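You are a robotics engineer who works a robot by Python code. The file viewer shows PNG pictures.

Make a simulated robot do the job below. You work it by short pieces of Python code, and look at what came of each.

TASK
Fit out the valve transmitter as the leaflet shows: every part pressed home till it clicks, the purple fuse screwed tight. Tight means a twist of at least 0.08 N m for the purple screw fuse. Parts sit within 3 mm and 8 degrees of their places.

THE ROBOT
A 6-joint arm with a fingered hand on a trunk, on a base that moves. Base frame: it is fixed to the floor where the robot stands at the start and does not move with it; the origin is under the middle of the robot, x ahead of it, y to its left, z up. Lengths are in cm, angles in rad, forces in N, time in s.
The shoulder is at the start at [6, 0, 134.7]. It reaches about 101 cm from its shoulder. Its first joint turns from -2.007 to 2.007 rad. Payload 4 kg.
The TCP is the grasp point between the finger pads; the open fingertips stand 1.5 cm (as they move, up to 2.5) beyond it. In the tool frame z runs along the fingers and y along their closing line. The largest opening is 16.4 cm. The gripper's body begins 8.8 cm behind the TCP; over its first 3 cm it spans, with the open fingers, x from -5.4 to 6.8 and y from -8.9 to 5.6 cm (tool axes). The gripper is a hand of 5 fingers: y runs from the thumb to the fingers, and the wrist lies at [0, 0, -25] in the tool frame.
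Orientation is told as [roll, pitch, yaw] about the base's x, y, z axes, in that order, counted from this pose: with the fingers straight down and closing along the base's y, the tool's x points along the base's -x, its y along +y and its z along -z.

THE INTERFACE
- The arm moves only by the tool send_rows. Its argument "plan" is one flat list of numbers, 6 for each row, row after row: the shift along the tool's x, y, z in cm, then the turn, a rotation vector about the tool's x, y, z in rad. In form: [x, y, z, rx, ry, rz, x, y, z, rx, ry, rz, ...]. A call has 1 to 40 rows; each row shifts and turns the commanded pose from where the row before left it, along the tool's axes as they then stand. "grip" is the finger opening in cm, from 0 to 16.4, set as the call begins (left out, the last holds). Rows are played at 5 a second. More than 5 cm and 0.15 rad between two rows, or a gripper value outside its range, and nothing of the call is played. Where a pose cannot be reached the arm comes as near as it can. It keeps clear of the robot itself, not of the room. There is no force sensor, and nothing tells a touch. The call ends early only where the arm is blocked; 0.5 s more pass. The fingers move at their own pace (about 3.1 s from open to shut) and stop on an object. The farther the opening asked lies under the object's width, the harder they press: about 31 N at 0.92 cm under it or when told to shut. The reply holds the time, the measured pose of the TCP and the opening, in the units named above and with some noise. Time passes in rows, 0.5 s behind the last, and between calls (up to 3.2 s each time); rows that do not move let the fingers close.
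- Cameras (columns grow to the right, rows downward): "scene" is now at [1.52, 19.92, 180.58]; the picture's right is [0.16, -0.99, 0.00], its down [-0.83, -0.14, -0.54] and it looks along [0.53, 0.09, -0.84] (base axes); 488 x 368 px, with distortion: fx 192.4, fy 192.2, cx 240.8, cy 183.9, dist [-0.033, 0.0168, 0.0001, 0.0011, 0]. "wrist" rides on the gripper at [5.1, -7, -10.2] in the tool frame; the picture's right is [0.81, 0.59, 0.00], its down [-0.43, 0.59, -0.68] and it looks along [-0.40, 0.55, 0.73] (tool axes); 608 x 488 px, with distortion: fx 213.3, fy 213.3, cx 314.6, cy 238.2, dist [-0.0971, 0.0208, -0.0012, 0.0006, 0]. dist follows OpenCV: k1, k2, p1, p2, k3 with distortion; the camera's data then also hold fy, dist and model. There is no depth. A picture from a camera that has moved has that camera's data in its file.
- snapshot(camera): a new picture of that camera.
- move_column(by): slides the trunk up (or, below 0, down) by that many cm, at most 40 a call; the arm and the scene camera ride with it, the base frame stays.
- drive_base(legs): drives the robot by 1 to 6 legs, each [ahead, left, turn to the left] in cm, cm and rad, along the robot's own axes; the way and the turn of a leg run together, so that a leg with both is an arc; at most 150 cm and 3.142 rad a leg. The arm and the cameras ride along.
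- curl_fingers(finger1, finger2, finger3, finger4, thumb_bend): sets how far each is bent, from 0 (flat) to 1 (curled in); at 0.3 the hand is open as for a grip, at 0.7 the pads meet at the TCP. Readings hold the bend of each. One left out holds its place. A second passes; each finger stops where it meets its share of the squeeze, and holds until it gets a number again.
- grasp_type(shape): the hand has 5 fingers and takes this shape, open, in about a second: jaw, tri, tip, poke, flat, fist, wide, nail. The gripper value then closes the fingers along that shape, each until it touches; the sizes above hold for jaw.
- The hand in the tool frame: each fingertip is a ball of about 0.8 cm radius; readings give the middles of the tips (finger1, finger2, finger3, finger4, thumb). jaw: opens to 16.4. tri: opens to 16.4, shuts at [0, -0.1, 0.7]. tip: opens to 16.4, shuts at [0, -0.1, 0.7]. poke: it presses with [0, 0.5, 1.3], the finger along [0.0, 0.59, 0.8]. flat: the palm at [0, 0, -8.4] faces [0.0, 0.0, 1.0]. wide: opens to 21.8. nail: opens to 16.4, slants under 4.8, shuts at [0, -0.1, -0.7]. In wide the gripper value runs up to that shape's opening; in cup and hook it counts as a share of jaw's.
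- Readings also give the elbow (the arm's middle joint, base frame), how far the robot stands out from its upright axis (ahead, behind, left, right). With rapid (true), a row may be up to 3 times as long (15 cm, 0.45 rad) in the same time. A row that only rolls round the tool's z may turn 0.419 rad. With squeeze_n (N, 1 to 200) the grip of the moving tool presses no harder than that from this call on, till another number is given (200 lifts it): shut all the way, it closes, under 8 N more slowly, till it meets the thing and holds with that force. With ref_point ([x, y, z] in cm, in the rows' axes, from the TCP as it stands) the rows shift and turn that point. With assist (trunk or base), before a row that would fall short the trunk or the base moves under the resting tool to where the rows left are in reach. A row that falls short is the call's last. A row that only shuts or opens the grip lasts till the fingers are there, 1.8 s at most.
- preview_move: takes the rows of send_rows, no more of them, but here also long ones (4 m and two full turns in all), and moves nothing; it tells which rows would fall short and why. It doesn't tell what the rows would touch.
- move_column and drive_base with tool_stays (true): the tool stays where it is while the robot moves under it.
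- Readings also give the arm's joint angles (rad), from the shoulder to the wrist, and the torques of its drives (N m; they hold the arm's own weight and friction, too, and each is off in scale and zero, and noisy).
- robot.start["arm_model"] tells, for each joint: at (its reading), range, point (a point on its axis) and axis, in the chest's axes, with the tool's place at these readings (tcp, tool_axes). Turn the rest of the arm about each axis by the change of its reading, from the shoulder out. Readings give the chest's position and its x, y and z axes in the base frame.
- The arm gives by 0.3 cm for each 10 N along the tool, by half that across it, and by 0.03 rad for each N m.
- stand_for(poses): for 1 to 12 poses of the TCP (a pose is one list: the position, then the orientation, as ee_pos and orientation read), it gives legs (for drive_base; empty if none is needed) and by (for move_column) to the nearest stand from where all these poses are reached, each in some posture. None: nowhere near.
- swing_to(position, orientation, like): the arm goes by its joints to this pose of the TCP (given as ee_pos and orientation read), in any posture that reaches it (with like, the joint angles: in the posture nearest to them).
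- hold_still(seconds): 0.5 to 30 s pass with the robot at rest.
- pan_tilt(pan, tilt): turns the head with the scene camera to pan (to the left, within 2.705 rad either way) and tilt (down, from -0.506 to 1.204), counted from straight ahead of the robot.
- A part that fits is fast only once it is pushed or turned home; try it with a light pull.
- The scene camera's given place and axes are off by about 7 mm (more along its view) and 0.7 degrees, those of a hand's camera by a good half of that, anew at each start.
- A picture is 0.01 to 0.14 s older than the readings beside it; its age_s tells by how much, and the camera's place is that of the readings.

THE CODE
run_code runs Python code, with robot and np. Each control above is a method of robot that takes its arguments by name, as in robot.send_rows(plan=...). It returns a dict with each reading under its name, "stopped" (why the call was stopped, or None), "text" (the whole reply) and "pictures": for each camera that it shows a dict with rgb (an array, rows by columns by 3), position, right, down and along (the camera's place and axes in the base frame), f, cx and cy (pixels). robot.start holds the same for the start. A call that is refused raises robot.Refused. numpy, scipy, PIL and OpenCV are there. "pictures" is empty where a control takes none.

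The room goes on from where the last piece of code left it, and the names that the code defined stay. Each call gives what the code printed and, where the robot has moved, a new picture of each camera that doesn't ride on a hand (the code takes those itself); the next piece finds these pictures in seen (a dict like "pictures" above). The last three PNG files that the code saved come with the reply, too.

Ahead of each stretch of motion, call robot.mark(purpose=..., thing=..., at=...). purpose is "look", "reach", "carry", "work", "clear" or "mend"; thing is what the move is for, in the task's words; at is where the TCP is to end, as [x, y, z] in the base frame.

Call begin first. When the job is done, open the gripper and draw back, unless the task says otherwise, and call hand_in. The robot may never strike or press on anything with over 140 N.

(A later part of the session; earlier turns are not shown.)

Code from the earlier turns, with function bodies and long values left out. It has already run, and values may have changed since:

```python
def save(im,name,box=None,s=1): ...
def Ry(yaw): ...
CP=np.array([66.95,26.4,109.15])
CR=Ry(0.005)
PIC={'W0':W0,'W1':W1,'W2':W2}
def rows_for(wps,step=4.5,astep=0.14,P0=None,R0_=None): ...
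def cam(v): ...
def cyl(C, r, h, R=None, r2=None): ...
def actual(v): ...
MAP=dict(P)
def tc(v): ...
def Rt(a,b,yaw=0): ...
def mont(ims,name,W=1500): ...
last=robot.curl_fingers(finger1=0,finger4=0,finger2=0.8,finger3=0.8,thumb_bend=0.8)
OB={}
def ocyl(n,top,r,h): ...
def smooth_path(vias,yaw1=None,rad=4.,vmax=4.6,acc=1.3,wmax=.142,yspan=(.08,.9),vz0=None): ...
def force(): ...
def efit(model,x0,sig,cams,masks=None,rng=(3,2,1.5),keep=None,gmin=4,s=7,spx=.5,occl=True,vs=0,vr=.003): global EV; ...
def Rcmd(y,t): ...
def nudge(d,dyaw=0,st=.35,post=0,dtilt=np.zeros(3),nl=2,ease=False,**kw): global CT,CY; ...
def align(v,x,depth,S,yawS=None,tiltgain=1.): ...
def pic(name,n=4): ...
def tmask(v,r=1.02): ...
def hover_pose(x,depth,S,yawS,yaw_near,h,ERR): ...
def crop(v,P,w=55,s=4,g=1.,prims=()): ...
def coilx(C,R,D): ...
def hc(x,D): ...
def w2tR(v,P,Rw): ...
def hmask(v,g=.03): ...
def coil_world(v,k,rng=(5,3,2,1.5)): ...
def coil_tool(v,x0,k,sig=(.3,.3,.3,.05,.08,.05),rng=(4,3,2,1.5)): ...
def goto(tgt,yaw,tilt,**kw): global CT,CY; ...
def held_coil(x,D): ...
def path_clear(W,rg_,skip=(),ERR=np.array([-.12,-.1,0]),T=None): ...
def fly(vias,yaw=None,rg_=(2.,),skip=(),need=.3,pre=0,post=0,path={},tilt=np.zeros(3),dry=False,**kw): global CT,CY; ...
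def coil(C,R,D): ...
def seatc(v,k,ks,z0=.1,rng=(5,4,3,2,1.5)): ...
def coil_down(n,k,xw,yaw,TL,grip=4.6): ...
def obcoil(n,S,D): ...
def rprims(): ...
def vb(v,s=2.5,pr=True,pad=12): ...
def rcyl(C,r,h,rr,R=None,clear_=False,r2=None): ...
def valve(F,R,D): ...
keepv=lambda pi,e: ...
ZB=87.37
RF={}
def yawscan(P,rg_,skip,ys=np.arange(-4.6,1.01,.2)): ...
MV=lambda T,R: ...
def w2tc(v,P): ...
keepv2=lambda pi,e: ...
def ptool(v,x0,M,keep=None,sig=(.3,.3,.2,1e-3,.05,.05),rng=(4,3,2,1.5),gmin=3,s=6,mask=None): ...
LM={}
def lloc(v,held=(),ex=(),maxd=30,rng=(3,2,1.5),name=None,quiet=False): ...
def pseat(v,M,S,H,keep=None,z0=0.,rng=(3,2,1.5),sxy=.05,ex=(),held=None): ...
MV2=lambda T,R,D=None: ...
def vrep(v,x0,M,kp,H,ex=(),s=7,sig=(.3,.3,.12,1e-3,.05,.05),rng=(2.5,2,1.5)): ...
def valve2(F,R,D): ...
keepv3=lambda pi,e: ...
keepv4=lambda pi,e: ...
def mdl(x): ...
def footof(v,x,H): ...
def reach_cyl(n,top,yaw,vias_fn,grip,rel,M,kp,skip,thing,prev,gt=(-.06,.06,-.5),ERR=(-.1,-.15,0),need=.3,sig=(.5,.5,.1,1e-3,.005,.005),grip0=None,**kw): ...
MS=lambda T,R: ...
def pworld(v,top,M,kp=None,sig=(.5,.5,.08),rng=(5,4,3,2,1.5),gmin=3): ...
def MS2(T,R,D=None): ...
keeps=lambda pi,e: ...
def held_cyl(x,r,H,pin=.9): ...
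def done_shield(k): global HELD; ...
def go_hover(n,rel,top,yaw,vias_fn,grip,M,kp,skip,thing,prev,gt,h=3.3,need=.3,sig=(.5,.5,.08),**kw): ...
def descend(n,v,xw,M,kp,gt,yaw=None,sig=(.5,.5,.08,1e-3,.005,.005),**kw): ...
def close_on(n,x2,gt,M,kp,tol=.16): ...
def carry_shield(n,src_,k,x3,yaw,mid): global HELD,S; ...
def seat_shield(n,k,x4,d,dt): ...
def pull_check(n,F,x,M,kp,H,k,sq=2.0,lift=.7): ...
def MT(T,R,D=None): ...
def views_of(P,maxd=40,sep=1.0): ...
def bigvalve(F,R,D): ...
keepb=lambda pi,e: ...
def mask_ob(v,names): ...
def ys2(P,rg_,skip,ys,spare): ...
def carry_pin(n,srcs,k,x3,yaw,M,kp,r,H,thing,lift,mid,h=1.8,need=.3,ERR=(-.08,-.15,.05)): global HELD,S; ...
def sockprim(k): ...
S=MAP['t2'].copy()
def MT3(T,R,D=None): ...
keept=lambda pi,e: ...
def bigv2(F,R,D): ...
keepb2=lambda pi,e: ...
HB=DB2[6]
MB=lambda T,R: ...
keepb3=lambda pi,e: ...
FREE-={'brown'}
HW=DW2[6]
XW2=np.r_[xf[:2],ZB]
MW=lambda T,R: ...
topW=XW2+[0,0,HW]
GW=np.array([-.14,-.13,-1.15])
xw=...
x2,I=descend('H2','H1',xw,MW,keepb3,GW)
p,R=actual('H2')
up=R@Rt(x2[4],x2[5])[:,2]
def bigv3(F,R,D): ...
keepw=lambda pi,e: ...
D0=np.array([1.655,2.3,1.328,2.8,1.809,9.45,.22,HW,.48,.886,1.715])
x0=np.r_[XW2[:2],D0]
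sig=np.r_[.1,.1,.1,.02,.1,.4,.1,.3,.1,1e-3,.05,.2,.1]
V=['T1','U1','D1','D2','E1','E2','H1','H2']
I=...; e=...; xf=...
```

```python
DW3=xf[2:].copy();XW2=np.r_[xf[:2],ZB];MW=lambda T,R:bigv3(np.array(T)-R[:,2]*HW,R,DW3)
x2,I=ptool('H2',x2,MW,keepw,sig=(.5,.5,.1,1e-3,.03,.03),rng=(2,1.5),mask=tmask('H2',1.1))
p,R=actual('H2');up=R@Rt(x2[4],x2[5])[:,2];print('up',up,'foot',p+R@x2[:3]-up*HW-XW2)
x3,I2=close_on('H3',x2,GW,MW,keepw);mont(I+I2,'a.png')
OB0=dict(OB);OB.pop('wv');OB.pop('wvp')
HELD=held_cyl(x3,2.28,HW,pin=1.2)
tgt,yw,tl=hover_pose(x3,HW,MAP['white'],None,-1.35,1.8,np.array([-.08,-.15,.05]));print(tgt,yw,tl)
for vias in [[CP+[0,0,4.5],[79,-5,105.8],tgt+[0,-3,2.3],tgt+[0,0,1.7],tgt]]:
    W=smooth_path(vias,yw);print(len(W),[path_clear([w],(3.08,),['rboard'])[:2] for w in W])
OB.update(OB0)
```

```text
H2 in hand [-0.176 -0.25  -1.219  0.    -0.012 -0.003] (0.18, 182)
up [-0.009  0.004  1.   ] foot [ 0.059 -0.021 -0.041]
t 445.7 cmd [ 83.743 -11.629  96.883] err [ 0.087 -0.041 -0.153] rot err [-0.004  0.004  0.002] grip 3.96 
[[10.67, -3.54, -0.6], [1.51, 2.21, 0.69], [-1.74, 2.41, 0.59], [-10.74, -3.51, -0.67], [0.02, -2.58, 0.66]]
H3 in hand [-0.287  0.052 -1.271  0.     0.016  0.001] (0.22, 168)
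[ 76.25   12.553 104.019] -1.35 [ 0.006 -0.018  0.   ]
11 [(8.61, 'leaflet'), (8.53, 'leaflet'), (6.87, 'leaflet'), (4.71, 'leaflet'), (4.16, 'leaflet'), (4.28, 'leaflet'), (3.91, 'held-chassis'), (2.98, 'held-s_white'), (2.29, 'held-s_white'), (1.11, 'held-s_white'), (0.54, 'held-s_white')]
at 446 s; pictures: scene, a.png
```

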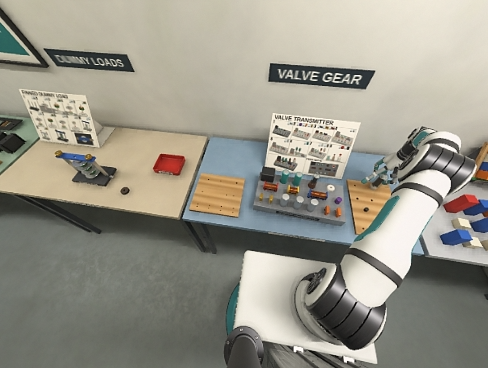

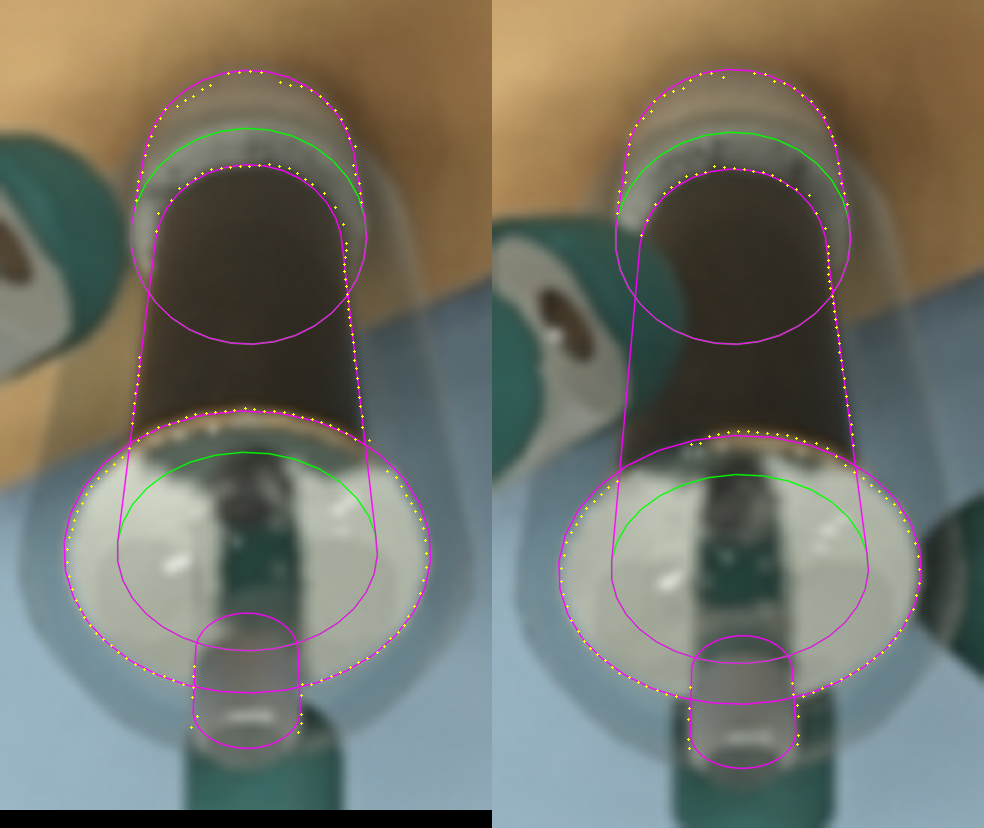

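```python
x4,I=carry_pin('H4',['wv','wvp'],'white',x3,-1.35,MW,keepw,2.28,HW,'white-based valve',4.5,[79,-5,105.8]); mont(I+[crop('H4',S+[0,0,2],w=45,s=7,g=1.3)],'a.png'); save(PIC['H4']['rgb'],'b.png',s=1.6)
```

```text
rows 11 clearance (0.54, 'held-s_white', 10)
t 449.0 cmd [ 76.25   12.553 104.019] err [-0.07   0.027 -0.079] rot err [0.002 0.006 0.   ] grip 3.97 
H4 in hand [-0.347  0.183 -1.263  0.     0.034  0.012] (0.18, 172)
    up [ 0.024 -0.015  1.   ] top [ 0.232  0.152 12.476] foot [-0.023  0.312  1.821] hand z 104.1
lloc H4 [0.002 0.001 0.001 0.005 0.062 0.136] (0.47, 300)
at 449 s; pictures: scene, c.png, a.png, b.png
```

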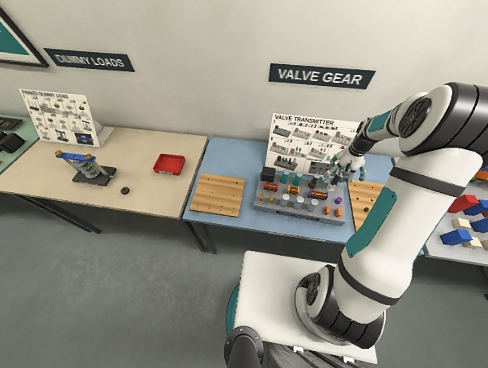

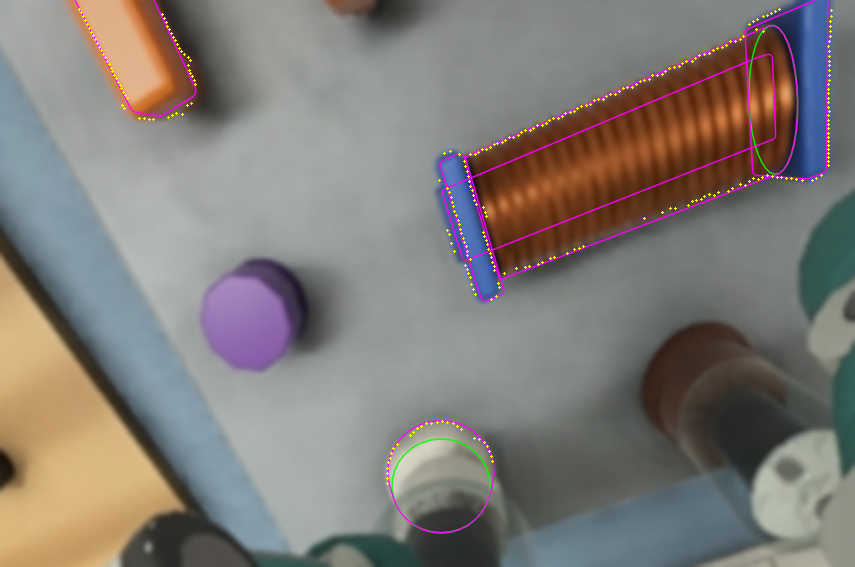

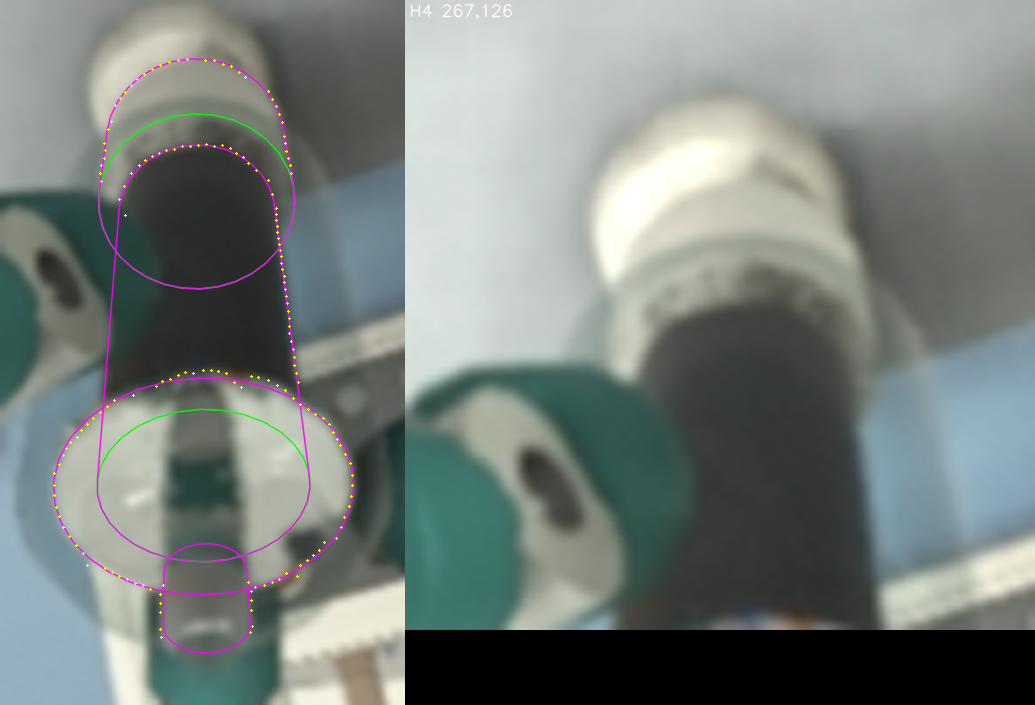

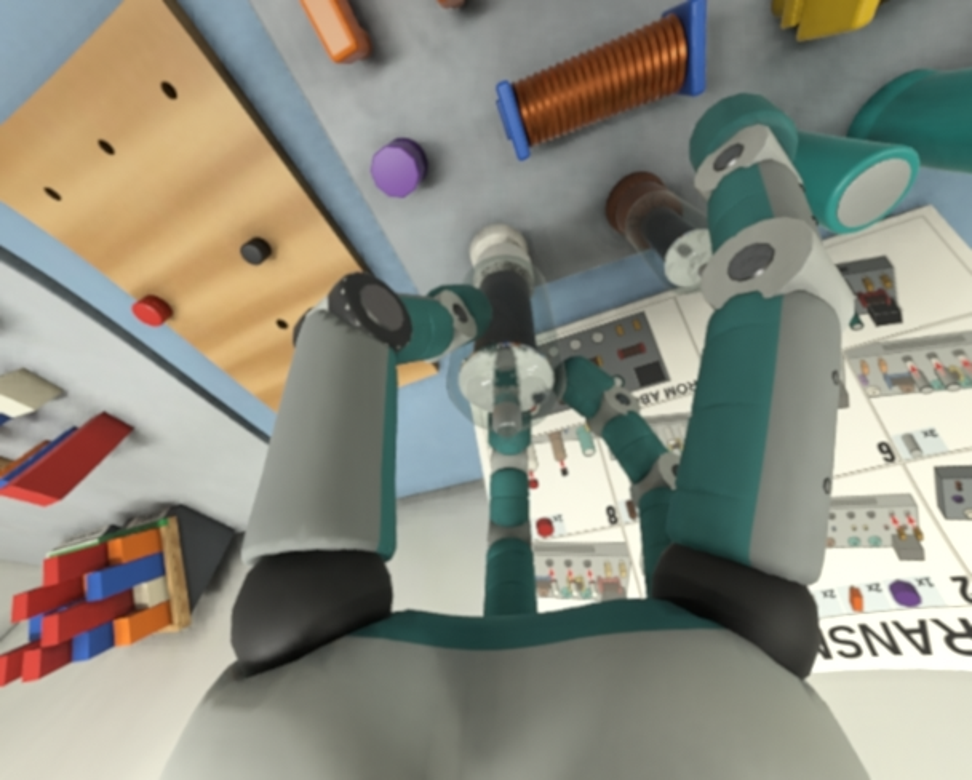

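```python
u=(cam('H4')['position']-actual('H4')[0])[:2];u/=np.linalg.norm(u);print(u)
d,dy,dt=align('H4',x4,HW,S+np.r_[.11*u,.1],tiltgain=.85)
robot.mark(purpose='work',thing='white-based valve',at=[float(a) for a in CP+d])
nudge(d+[-.04,0,.5],dtilt=dt,ease=True);print(force());pic('H5')
x5,I=vrep('H5',x4,MW,keepw,HW,['white'],sig=(.3,.3,.06,1e-3,.04,.04),rng=(3,2,1.5),s=6);mont(I+[crop('H5',S+[0,0,1],w=35,s=8,g=1.1)],'a.png')
```

```text
[-0.938  0.346]
to go [-0.271 -0.155 -1.726] dyaw 0 dtilt [-0.013 -0.02   0.   ]
t 450.3 cmd [ 75.939  12.398 102.793] err [ 0.011 -0.128  0.077] rot err [-0.004  0.005  0.   ] grip 4.0 
  force on hand [-0.2 -0.3  4.2] lag [ 0.081 -0.155  0.156] tq [-0.74, -17.5, -0.25, -6.82, 0.0, 0.02, 0.27]
[-0.197 -0.35   4.242]
H5 in hand [-0.453  0.172 -1.289  0.     0.039  0.045] (0.23, 159)
    up [ 0.014 -0.027  1.   ] top [-0.088 -0.248 11.563] foot [-0.239  0.035  0.908] hand z 103.14
at 450 s; pictures: scene, a.png
```

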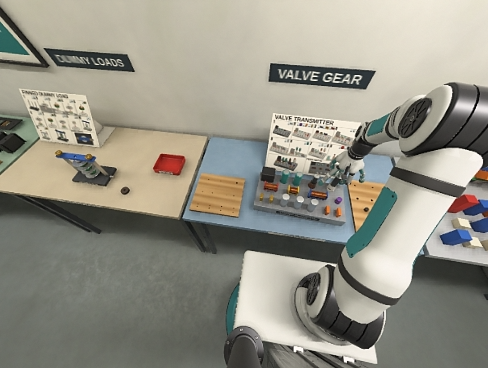

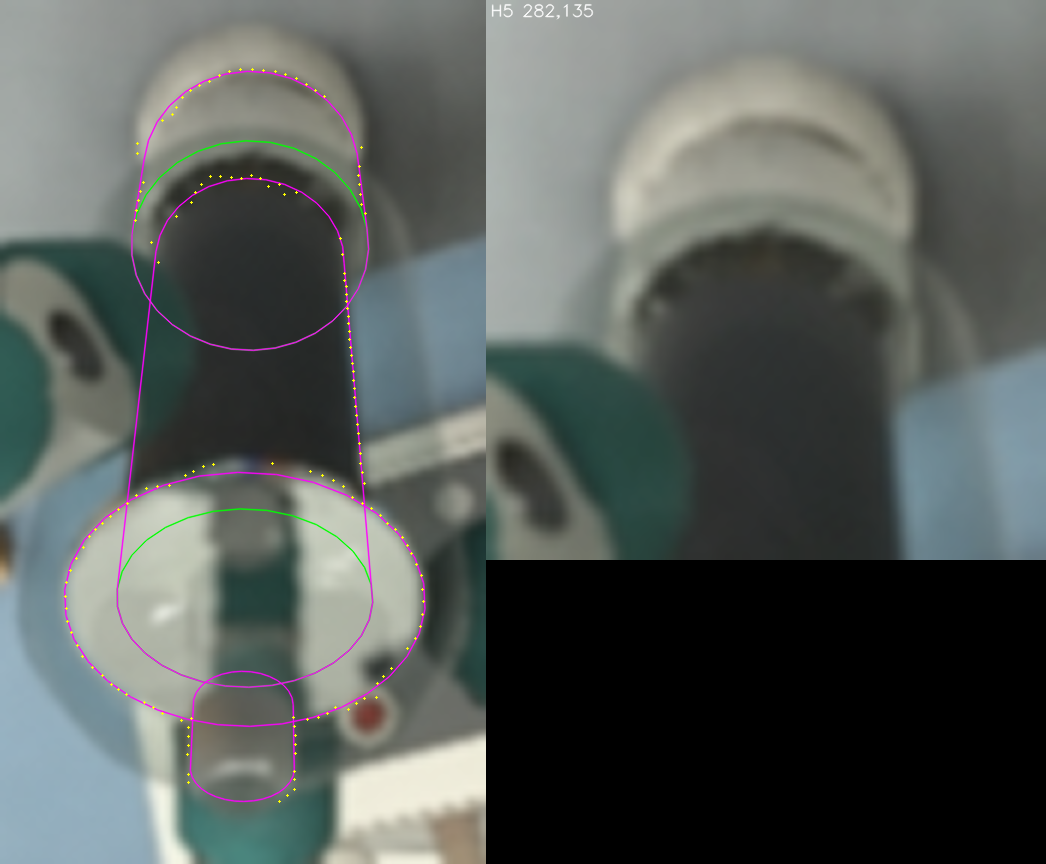

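```python
print(LM.keys())
LM['sbrown']=[sockprim('brown')]
I=lloc('H5',MW(x5[:3],Rt(x5[4],x5[5])),maxd=34,name='c.png');print(footof('H5',x5,HW))
I=lloc('H4',MW(x4[:3],Rt(x4[4],x4[5])),maxd=34);print(footof('H4',x4,HW))
```

```text
dict_keys(['g1', 'g2', 'o1', 'o2', 'coilr', 'coily', 'coilb', 'k3', 'k2', 'k1'])
lloc H5 [ 0.001  0.001  0.001 -0.034  0.001  0.233] (0.37, 348)
(array([-0.087, -0.252, 11.549]), array([-0.244,  0.036,  0.894]))
lloc H4 [ 0.002  0.001 -0.001 -0.013  0.059  0.148] (0.4, 332)
(array([ 0.217,  0.137, 12.496]), array([-0.03 ,  0.295,  1.841]))
at 450 s; pictures: c.png
```

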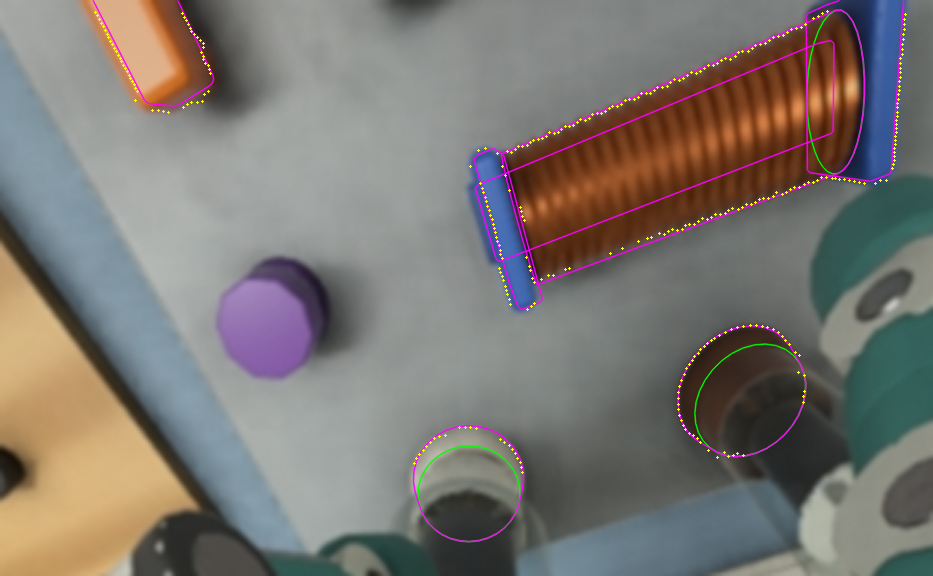

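```python
nudge([-.13,.25,-1.45],st=.3,ease=True,post=1);F=force();pic('H6')
x6,I=vrep('H6',x5+[.05,0,-.05,0,-.005,-.025],MW,keepw,HW,[],sig=(.3,.3,.12,1e-3,.04,.04),rng=(3,2,1.5),s=6);mont(I+[crop(v,S+[0,0,1],w=30,s=8,g=1.1) for v in('H5','H6')],'a.png')
```

```text
t 451.9 cmd [ 75.809  12.648 101.343] err [ 0.221 -0.188  0.997] rot err [-0.006 -0.003  0.   ] grip 4.1 
  force on hand [ 1.1 -1.5 20.1] lag [ 0.291 -0.215  1.076] tq [-0.93, -10.12, -0.65, -0.08, 0.14, 0.48, 0.16]
H6 in hand [-0.406  0.231 -1.392 -0.     0.038  0.02 ] (0.15, 166)
    up [0.    0.001 1.   ] top [-0.092  0.053 10.783] foot [-0.092  0.043  0.124] hand z 102.26
at 452 s; pictures: scene, a.png
```

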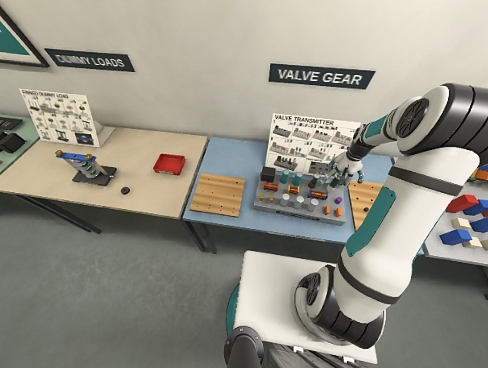

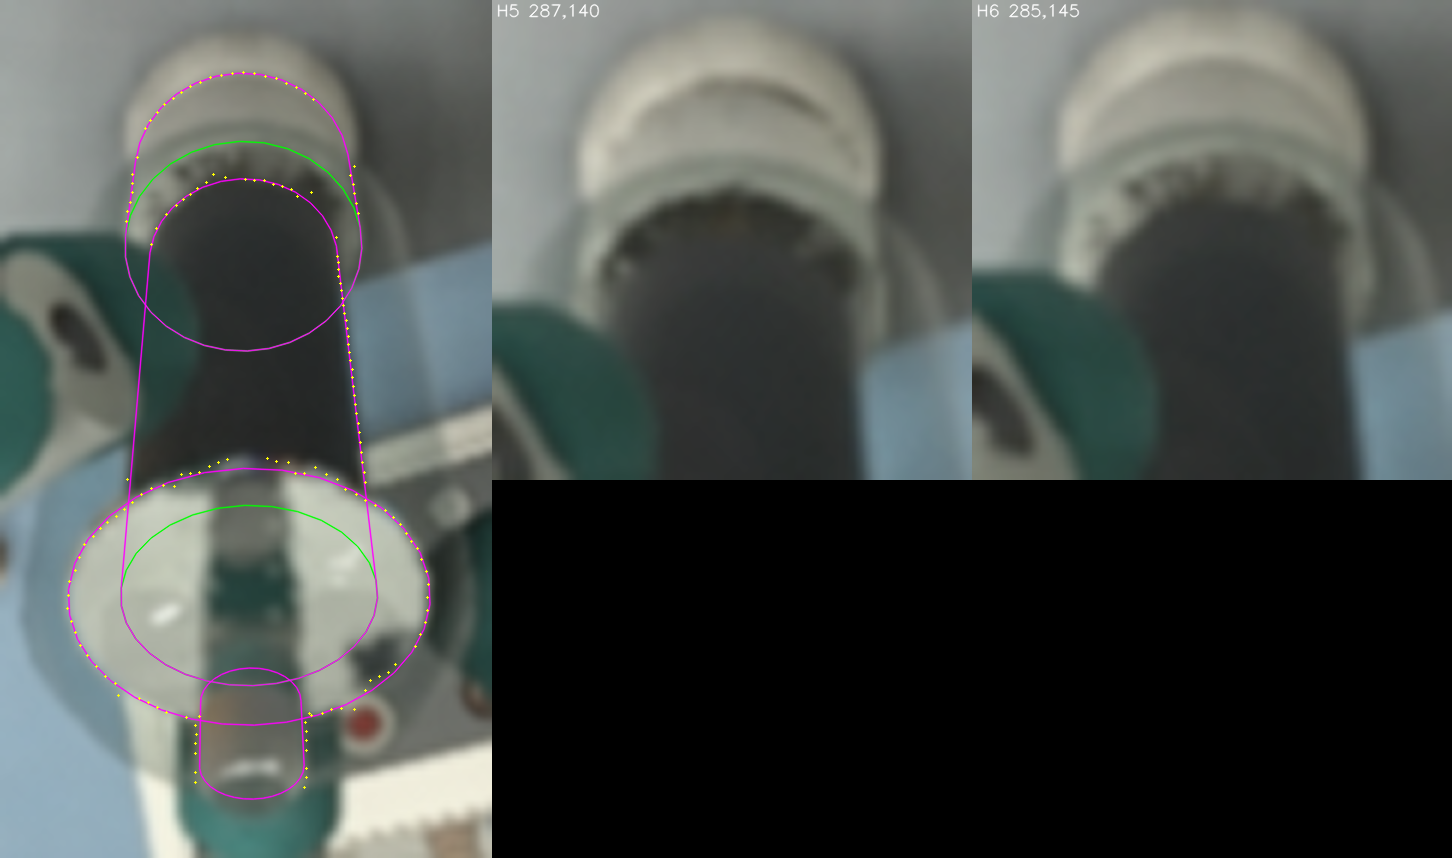

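```python
nudge([0,0,-.2],st=.25,post=1);F=force();pic('H7')
x7,I=vrep('H7',x6,MW,keepw,HW,[],sig=(.3,.3,.12,1e-3,.04,.04),rng=(2,1.5),s=6)
F[2]=max(F[2],27.5)
I=pull_check('H8',F,x7,MW,keepw,HW,'none',sq=2.2);mont(I+[crop(v,S+[0,0,1],w=30,s=6,g=1.1) for v in('H6','H7','H8a','H8b')],'a.png')
```

```text
t 452.4 cmd [ 75.809  12.648 101.143] err [ 0.251 -0.228  1.167] rot err [-0.006 -0.005  0.   ] grip 4.11 
  force on hand [ 0.6 -1.4 22.9] lag [ 0.321 -0.255  1.246] tq [-1.1, -8.46, -0.76, 0.41, 0.13, 0.41, 0.26]
H7 in hand [-0.406  0.267 -1.403 -0.     0.043  0.025] (0.18, 164)
    up [ 0.004 -0.002  1.   ] top [-0.032  0.009 10.759] foot [-0.079  0.034  0.1  ] hand z 102.22
t 454.1 cmd [ 75.809  12.648 102.043] err [ 0.011 -0.168  0.197] rot err [-0.006 -0.001 -0.002] grip 4.14 
  force on hand [ 1.6 -1.   6.7] lag [ 0.081 -0.195  0.276] tq [-0.72, -16.73, -0.04, -4.43, 0.03, 0.46, 0.19]
t 455.4 cmd [ 75.809  12.648 102.743] err [ 0.061 -0.138 -0.083] rot err [-0.002  0.005 -0.001] grip 4.08 
  force on hand [ 0.7 -0.7 -3.2] lag [ 0.131 -0.165 -0.004] tq [-0.1, -21.2, -0.56, -8.74, 0.09, 0.2, 0.22]
[[10.4, -3.28, -0.48], [1.74, 2.22, 0.68], [-1.89, 2.55, 0.73], [-10.42, -3.41, -0.37], [-0.01, -2.81, 0.71]]
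H8a in hand [-0.414  0.26  -1.385 -0.     0.03   0.016] (0.15, 164)
    up [-0.005  0.003  1.   ] top [-0.125  0.058 10.837] foot [-0.073  0.026  0.178] hand z 102.32
H8b in hand [-0.385  0.194 -1.044 -0.     0.018  0.002] (0.14, 143)
    up [-0.015  0.012  1.   ] top [-0.229  0.162 10.822] foot [-0.067  0.038  0.164] hand z 102.65
at 455 s; pictures: scene, a.png
```

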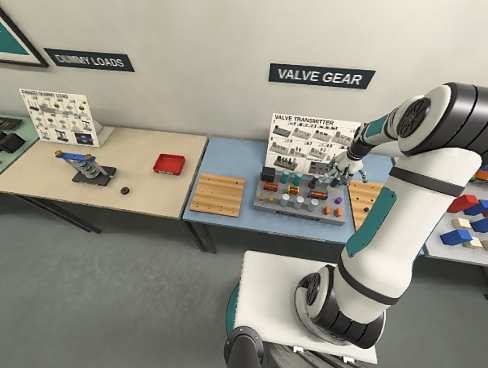

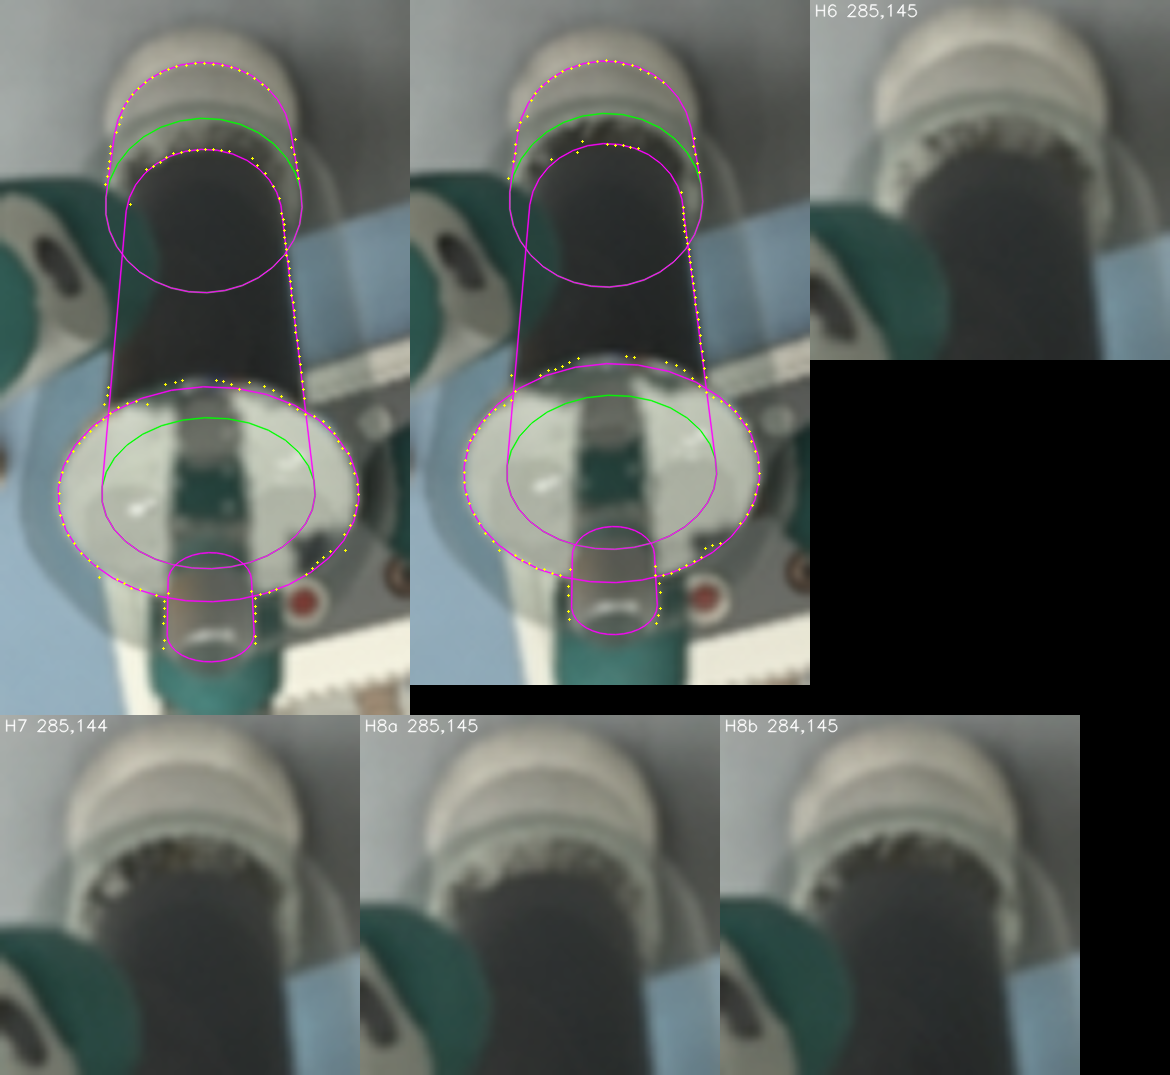

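```python
HELD=None;FREE-={'white'};ocyl('p_wv',MAP['white']+[0,0,HW+.05],2.3,HW+1.1);ocyl('p_wvp',MAP['white']+[0,0,HW+1.],.5,1)
LM['swhite']=[sockprim('white')]
print(RF['bc'],RF['rc'])
for k in('bc','rc'):
    P=np.array(RF[k][:3])-[0,0,.7];vs=views_of(P,maxd=26);print(k,vs)
    mont([crop(v,P,w=28,s=5,g=1.5 if k=='bc' else 1.1) for v,_ in vs],k+'.png')
```

```text
[69.343 -5.698 88.886  0.875] [ 68.867 -19.588  88.945   1.266]
bc [('F11', 24), ('F18', 20), ('F26', 25), ('O5', 23), ('O6', 22), ('W11', 21), ('X1', 17), ('S1', 21), ('S2', 22), ('S3', 19), ('T1', 23), ('T2', 20), ('U1', 20), ('U2', 17), ('C1', 20), ('C2', 17), ('D1', 18), ('D2', 15), ('E1', 23), ('E2', 21)]
rc [('U1', 20), ('U2', 17), ('D3', 22), ('H1', 26), ('H2', 23)]
at 455 s; pictures: bc.png, rc.png
```

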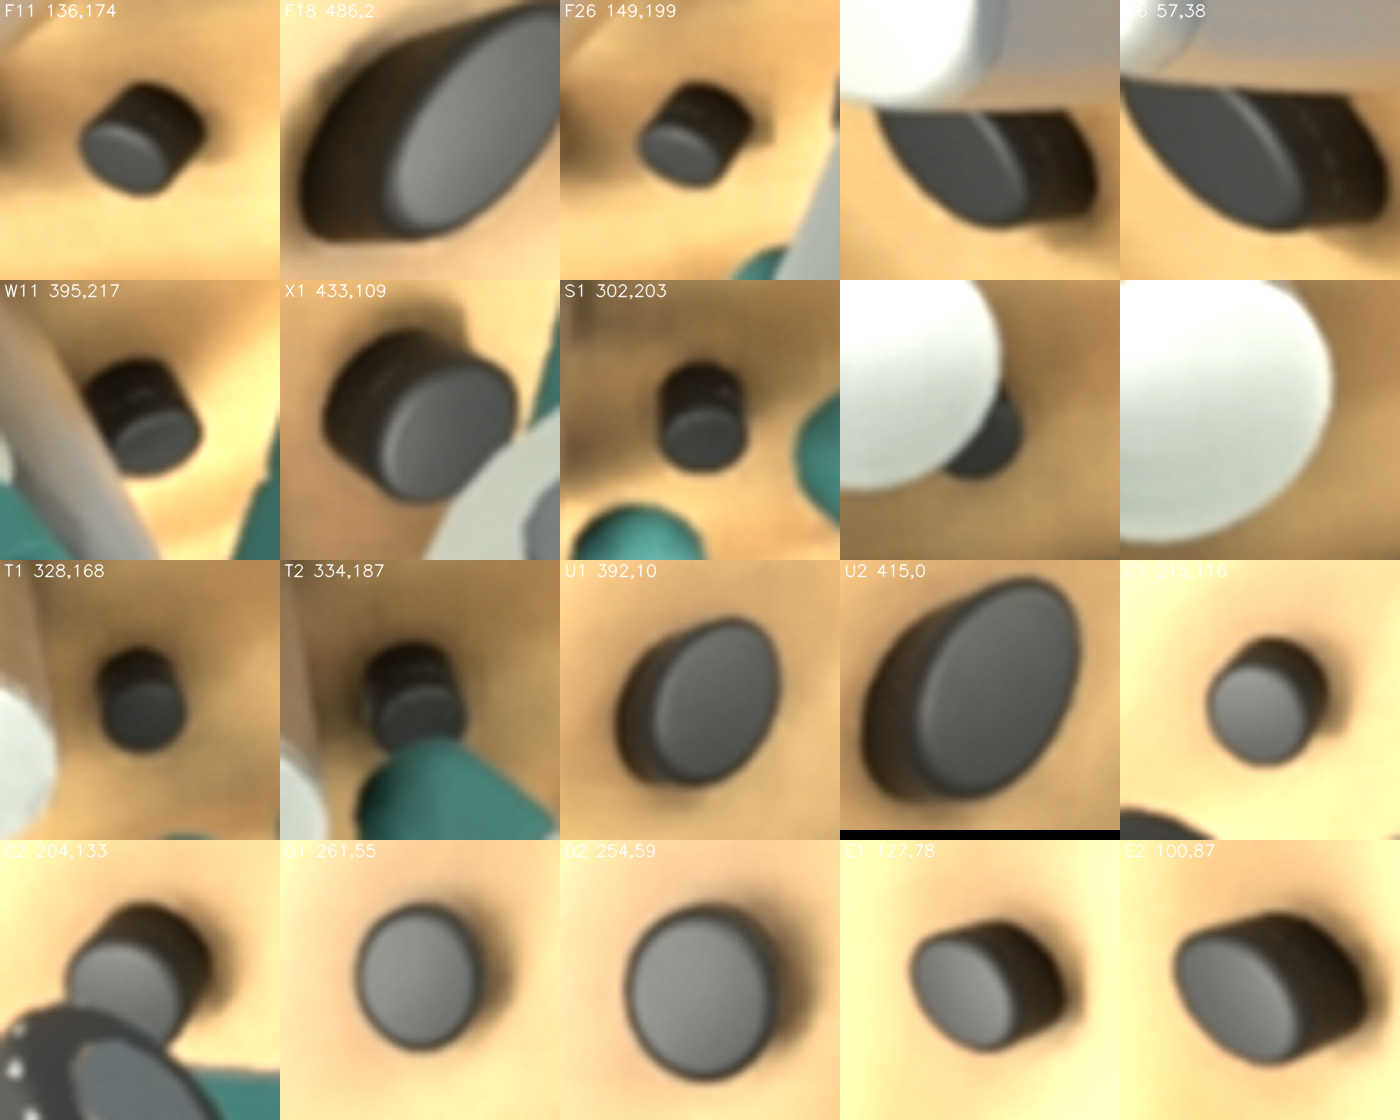

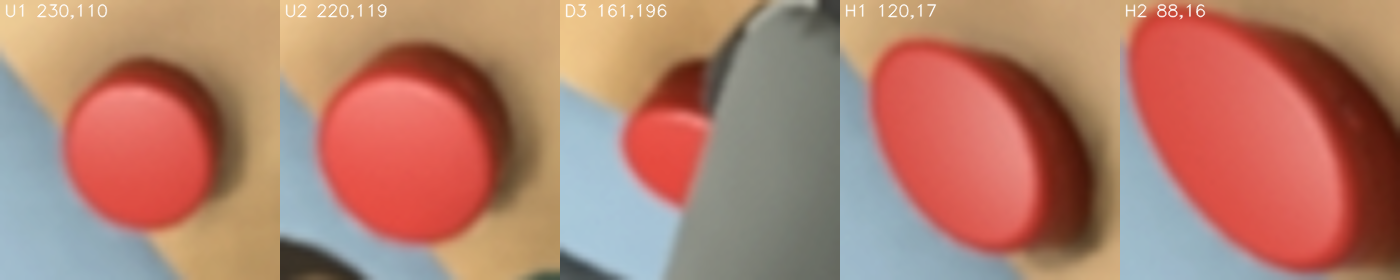

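```python
def capm(T,R,r,h,rr=.1): return [rcyl(np.array(T),r,h,rr,R)]
CAP={}
for k,V in [('bc',['F11','F26','S1','T1','U1','U2','C1','D1','D2','E1','E2','H4','H5']),('rc',['U1','U2','H1','E1','H4','H5','E4'])]:
    x0=np.r_[RF[k],1.53,.1];sig=[.3,.3,.3,.1,.2,.05]
    xf,e,I=efit3(lambda x:capm(x[:3],np.eye(3),*x[3:]),x0,sig,[cam(v) for v in V],masks=[hmask(v) for v in V],rng=(3,2,1.5,1.2),vs=.1,vr=.003,s=5,gmin=4)
    print(k,xf,e,'bottom',xf[2]-xf[4]);CAP[k]=xf;mont(I,k+'.png')
```

```text
bc [69.382 -5.778 88.808  0.873  1.501  0.083] (0.1, 523) bottom 87.30681243788831
rc [ 68.936 -19.628  88.863   1.271   1.485   0.086] (0.11, 304) bottom 87.37792880931987
at 455 s; pictures: bc.png, rc.png
```

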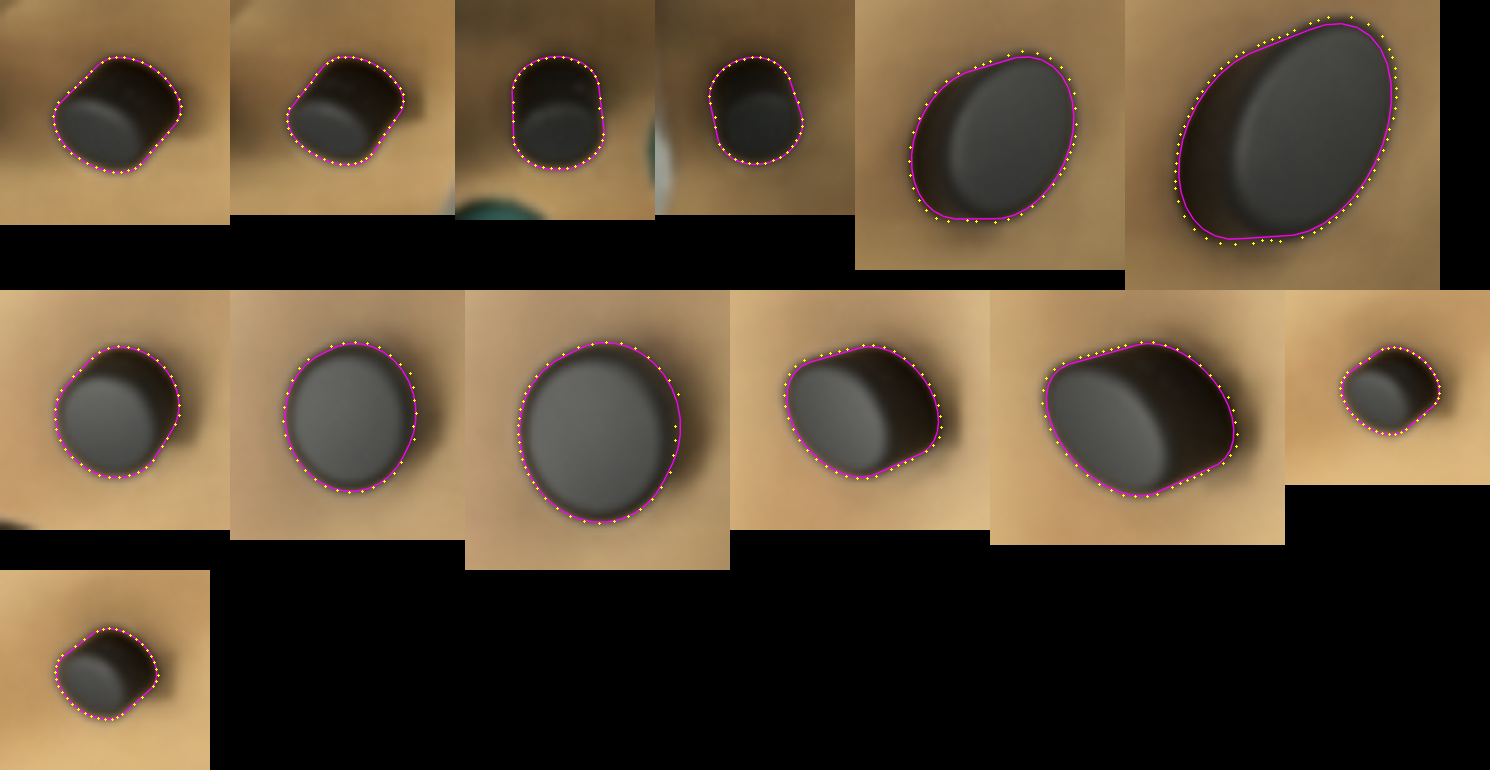

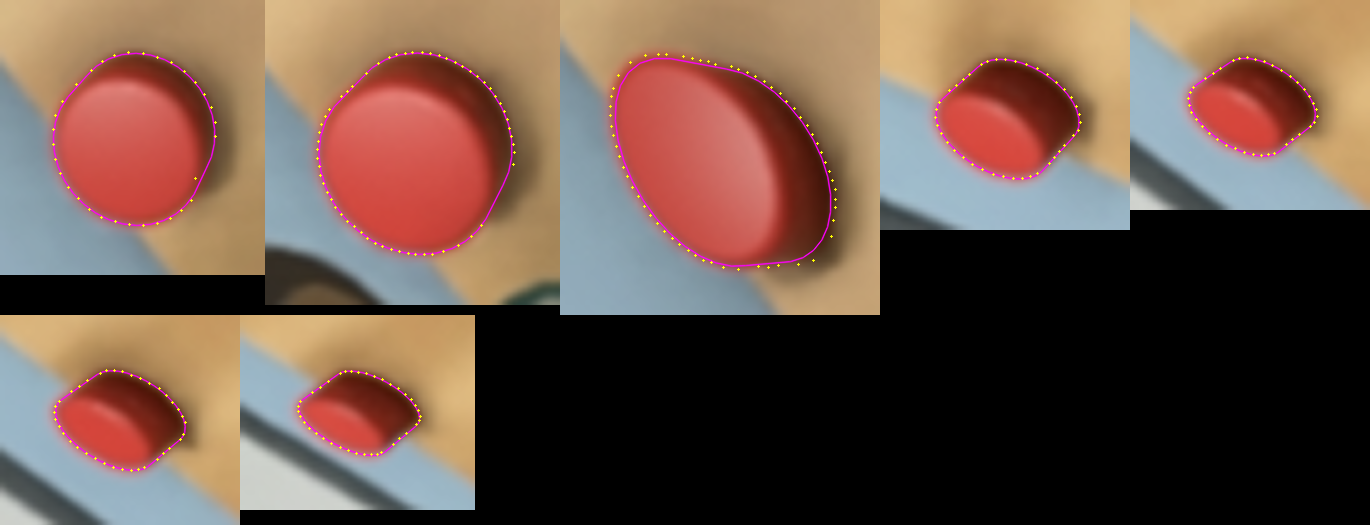

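```python
ys=np.arange(-1.1,-.29,.1)
print('place bc',yawscan(MAP['brown']+[0,0,HB+1.7],(.875+.7,1.5+.8),['p_bvp','p_bv'],ys))
print('place rc',yawscan(MAP['white']+[0,0,HW+1.7],(1.27+.7,1.9+.8),['p_wvp','p_wv'],ys))
print('pick bc',yawscan(np.array([69.38,-5.78,89.05]),(.875+.7,1.5+.8),['bc','rboard'],ys))
print('pick rc',yawscan(np.array([68.94,-19.63,89.05]),(1.27+.7,1.9+.8),['rc','rboard'],ys))
GC=np.array([-.16,-.13,.18]);topC=np.r_[CAP['bc'][:2],88.84];YC=-.63
Ph=topC-Ry(YC)@GC+[.08,.15,3.3]
for vf in [lambda Ph:[CP+[0,0,4.6],[72.5,1,106.5],Ph+[.3,.5,6],Ph],lambda Ph:[CP+[0,0,4.6],[72,3,106],Ph+[.3,.5,5],Ph]]:
    W=smooth_path(vf(Ph),YC);print(len(W))
    print([path_clear([w],(5.8/2+.8,),['rboard'])[:2] for w in W])
rows,P,R=rows_for([(p,Rcmd(y,np.zeros(3)),4.99) for p,y in W]+[(Ph-[0,0,3.3],Rcmd(YC,np.zeros(3)),4.99)],astep=.1499)
print(robot.preview_move(plan=[float(a) for a in np.ravel(rows)])['text'])
```

```text
place bc -1.1:-1.4 -1.0:-0.5 -0.9:0.4 -0.8:1.2 -0.7:2.1 -0.6:2.6 -0.5:1.8 -0.4:1.0 -0.3:0.3
place rc -1.1:4.8 -1.0:4.7 -0.9:4.7 -0.8:4.8 -0.7:4.1 -0.6:3.1 -0.5:2.2 -0.4:1.4 -0.3:0.7
pick bc -1.1:1.3 -1.0:2.3 -0.9:3.3 -0.8:4.5 -0.7:5.3 -0.6:5.3 -0.5:5.4 -0.4:5.5 -0.3:5.7
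pick rc -1.1:4.8 -1.0:5.1 -0.9:5.4 -0.8:5.9 -0.7:6.5 -0.6:7.1 -0.5:7.6 -0.4:7.8 -0.3:8.0
11
[(-0.21, 'p_wv'), (0.72, 'p_wv'), (0.97, 'p_wvp'), (1.97, 'p_wv'), (4.64, 'p_wv'), (6.43, 'p_wv'), (8.33, 'p_wv'), (6.46, 'bc'), (4.46, 'bc'), (3.33, 'bc'), (2.94, 'bc')]
11
[(-0.21, 'p_wv'), (0.64, 'p_wv'), (0.77, 'p_wvp'), (1.43, 'p_wv'), (3.64, 'p_wv'), (5.4, 'p_wv'), (7.7, 'chassis'), (6.24, 'bc'), (4.4, 'bc'), (3.31, 'bc'), (2.94, 'bc')]
every row is in reach
fingertips at the last pose, as now bent (base frame): [[59.0, -2.1, 89.4], [69.3, -2.7, 88.3], [72.4, -4.5, 88.3], [75.8, -14.4, 89.4], [67.7, -7.8, 88.3]]
at 455 s; pictures: scene
```

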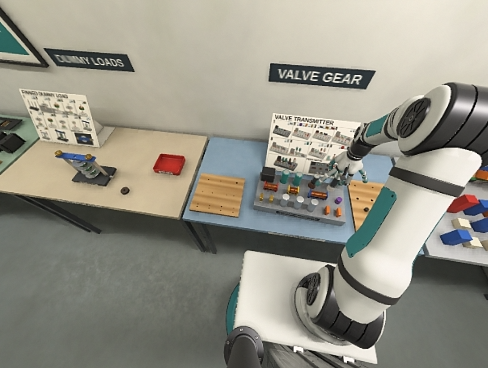

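```python
off=(CR@np.array([-.385,.194,0]));off[2]=0;print(off)
MBC=lambda T,R:capm(T,R,.873,1.5,.085);MRC=lambda T,R:capm(T,R,1.271,1.5,.085)
vf=lambda Ph:[CP+off+[0,0,5.6],[72.5,1,106.8],Ph+[.3,.5,6],Ph]
W=smooth_path(vf(Ph),YC);print([path_clear([w],(6.4/2+.8,),['rboard'])[:2] for w in W])
xw,I=go_hover('J1','H9',topC,YC,vf,6.4,MBC,None,['rboard'],'black cap','white-based valve',GC,need=.1)
mont(I+[crop('H9',S+[0,0,7],w=70,s=5,g=1.1)],'a.png');save(PIC['J1']['rgb'],'b.png',s=1.6)
```

```text
[ 0.273 -0.333  0.   ]
[(0.15, 'p_wv'), (1.05, 'p_wv'), (1.96, 'p_wvp'), (2.33, 'p_wv'), (4.46, 'p_wv'), (6.36, 'p_wv'), (8.19, 'p_wv'), (6.63, 'bc'), (4.64, 'bc'), (3.53, 'bc'), (3.16, 'bc')]
t 457.0 cmd [ 75.809  12.648 102.743] err [ 0.101 -0.108  0.017] rot err [-0.003  0.005 -0.001] grip 6.28 
rows 11 clearance (0.17, 'p_wv', 0)
t 460.2 cmd [69.409 -5.428 92.32 ] err [ 0.091 -0.062  0.14 ] rot err [0.002 0.004 0.004] grip 6.28 
J1 world [69.475 -5.658 88.849] moved [0.093 0.12  0.009] (0.1, 40)
at 460 s; pictures: scene, a.png, b.png
```

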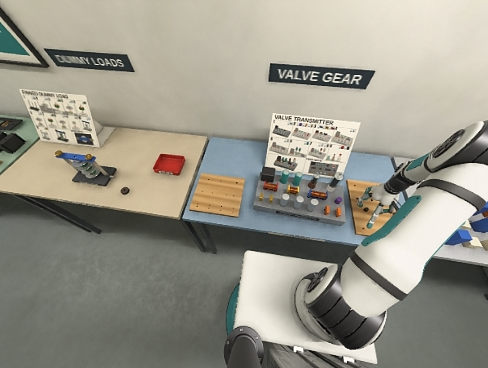

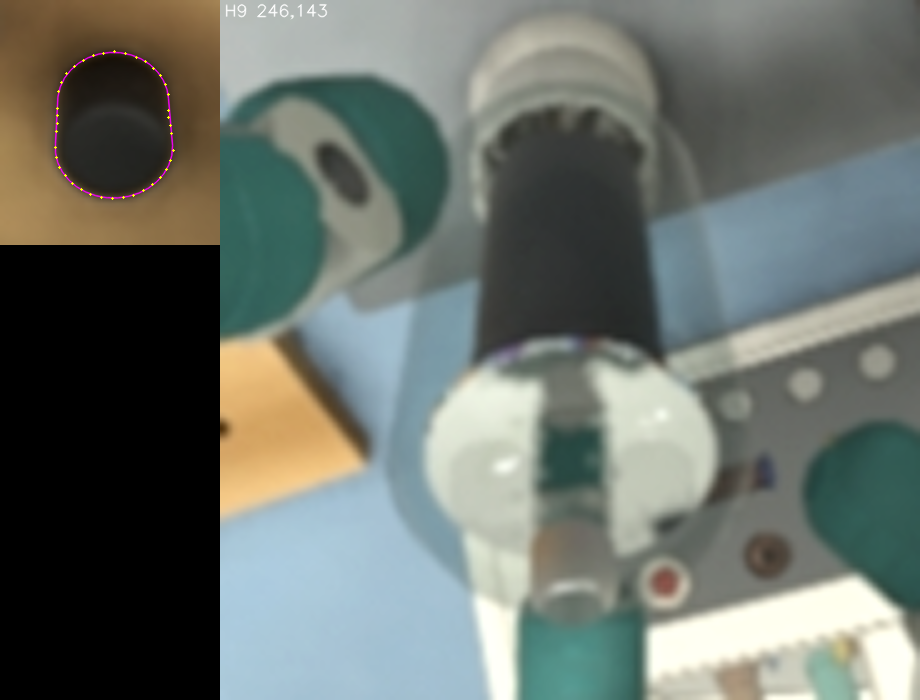

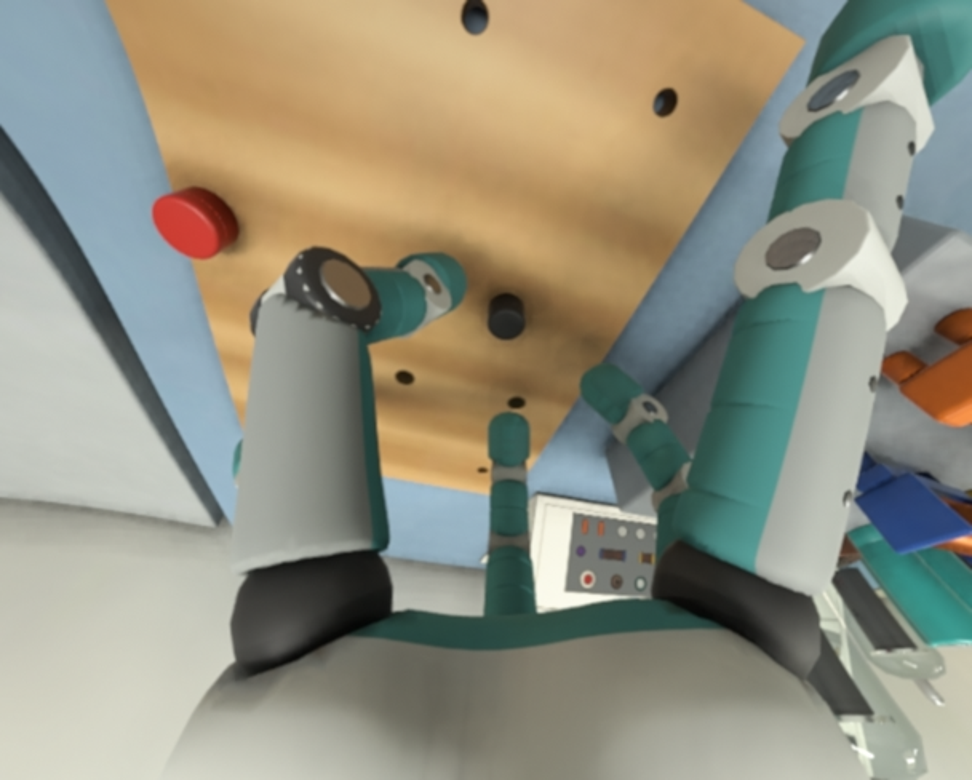

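```python
xw=np.array([69.45,-5.69,88.85]);GC=np.array([-.16,-.13,.22])
x2,I=descend('J2','J1',xw,MBC,None,GC,grip=3.0)
print(last['fingertips'],last['ee_pos'])
mont(I+[crop('J2',xw-[0,0,.7],w=50,s=7,g=1.4)],'a.png')
```

```text
t 461.7 cmd [69.45  -5.354 88.987] err [-0.02  -0.026  0.013] rot err [0.002 0.004 0.004] grip 2.9 
J2 in hand [-0.199 -0.314  0.129  0.    -0.001 -0.005] (0.14, 33)
[[11.12, -3.56, -0.87], [1.35, 1.83, 0.62], [-1.32, 1.78, 0.71], [-11.32, -3.78, -1.2], [-0.06, -2.27, 0.69]] [69.43, -5.38, 89.0]
at 462 s; pictures: scene, a.png
```

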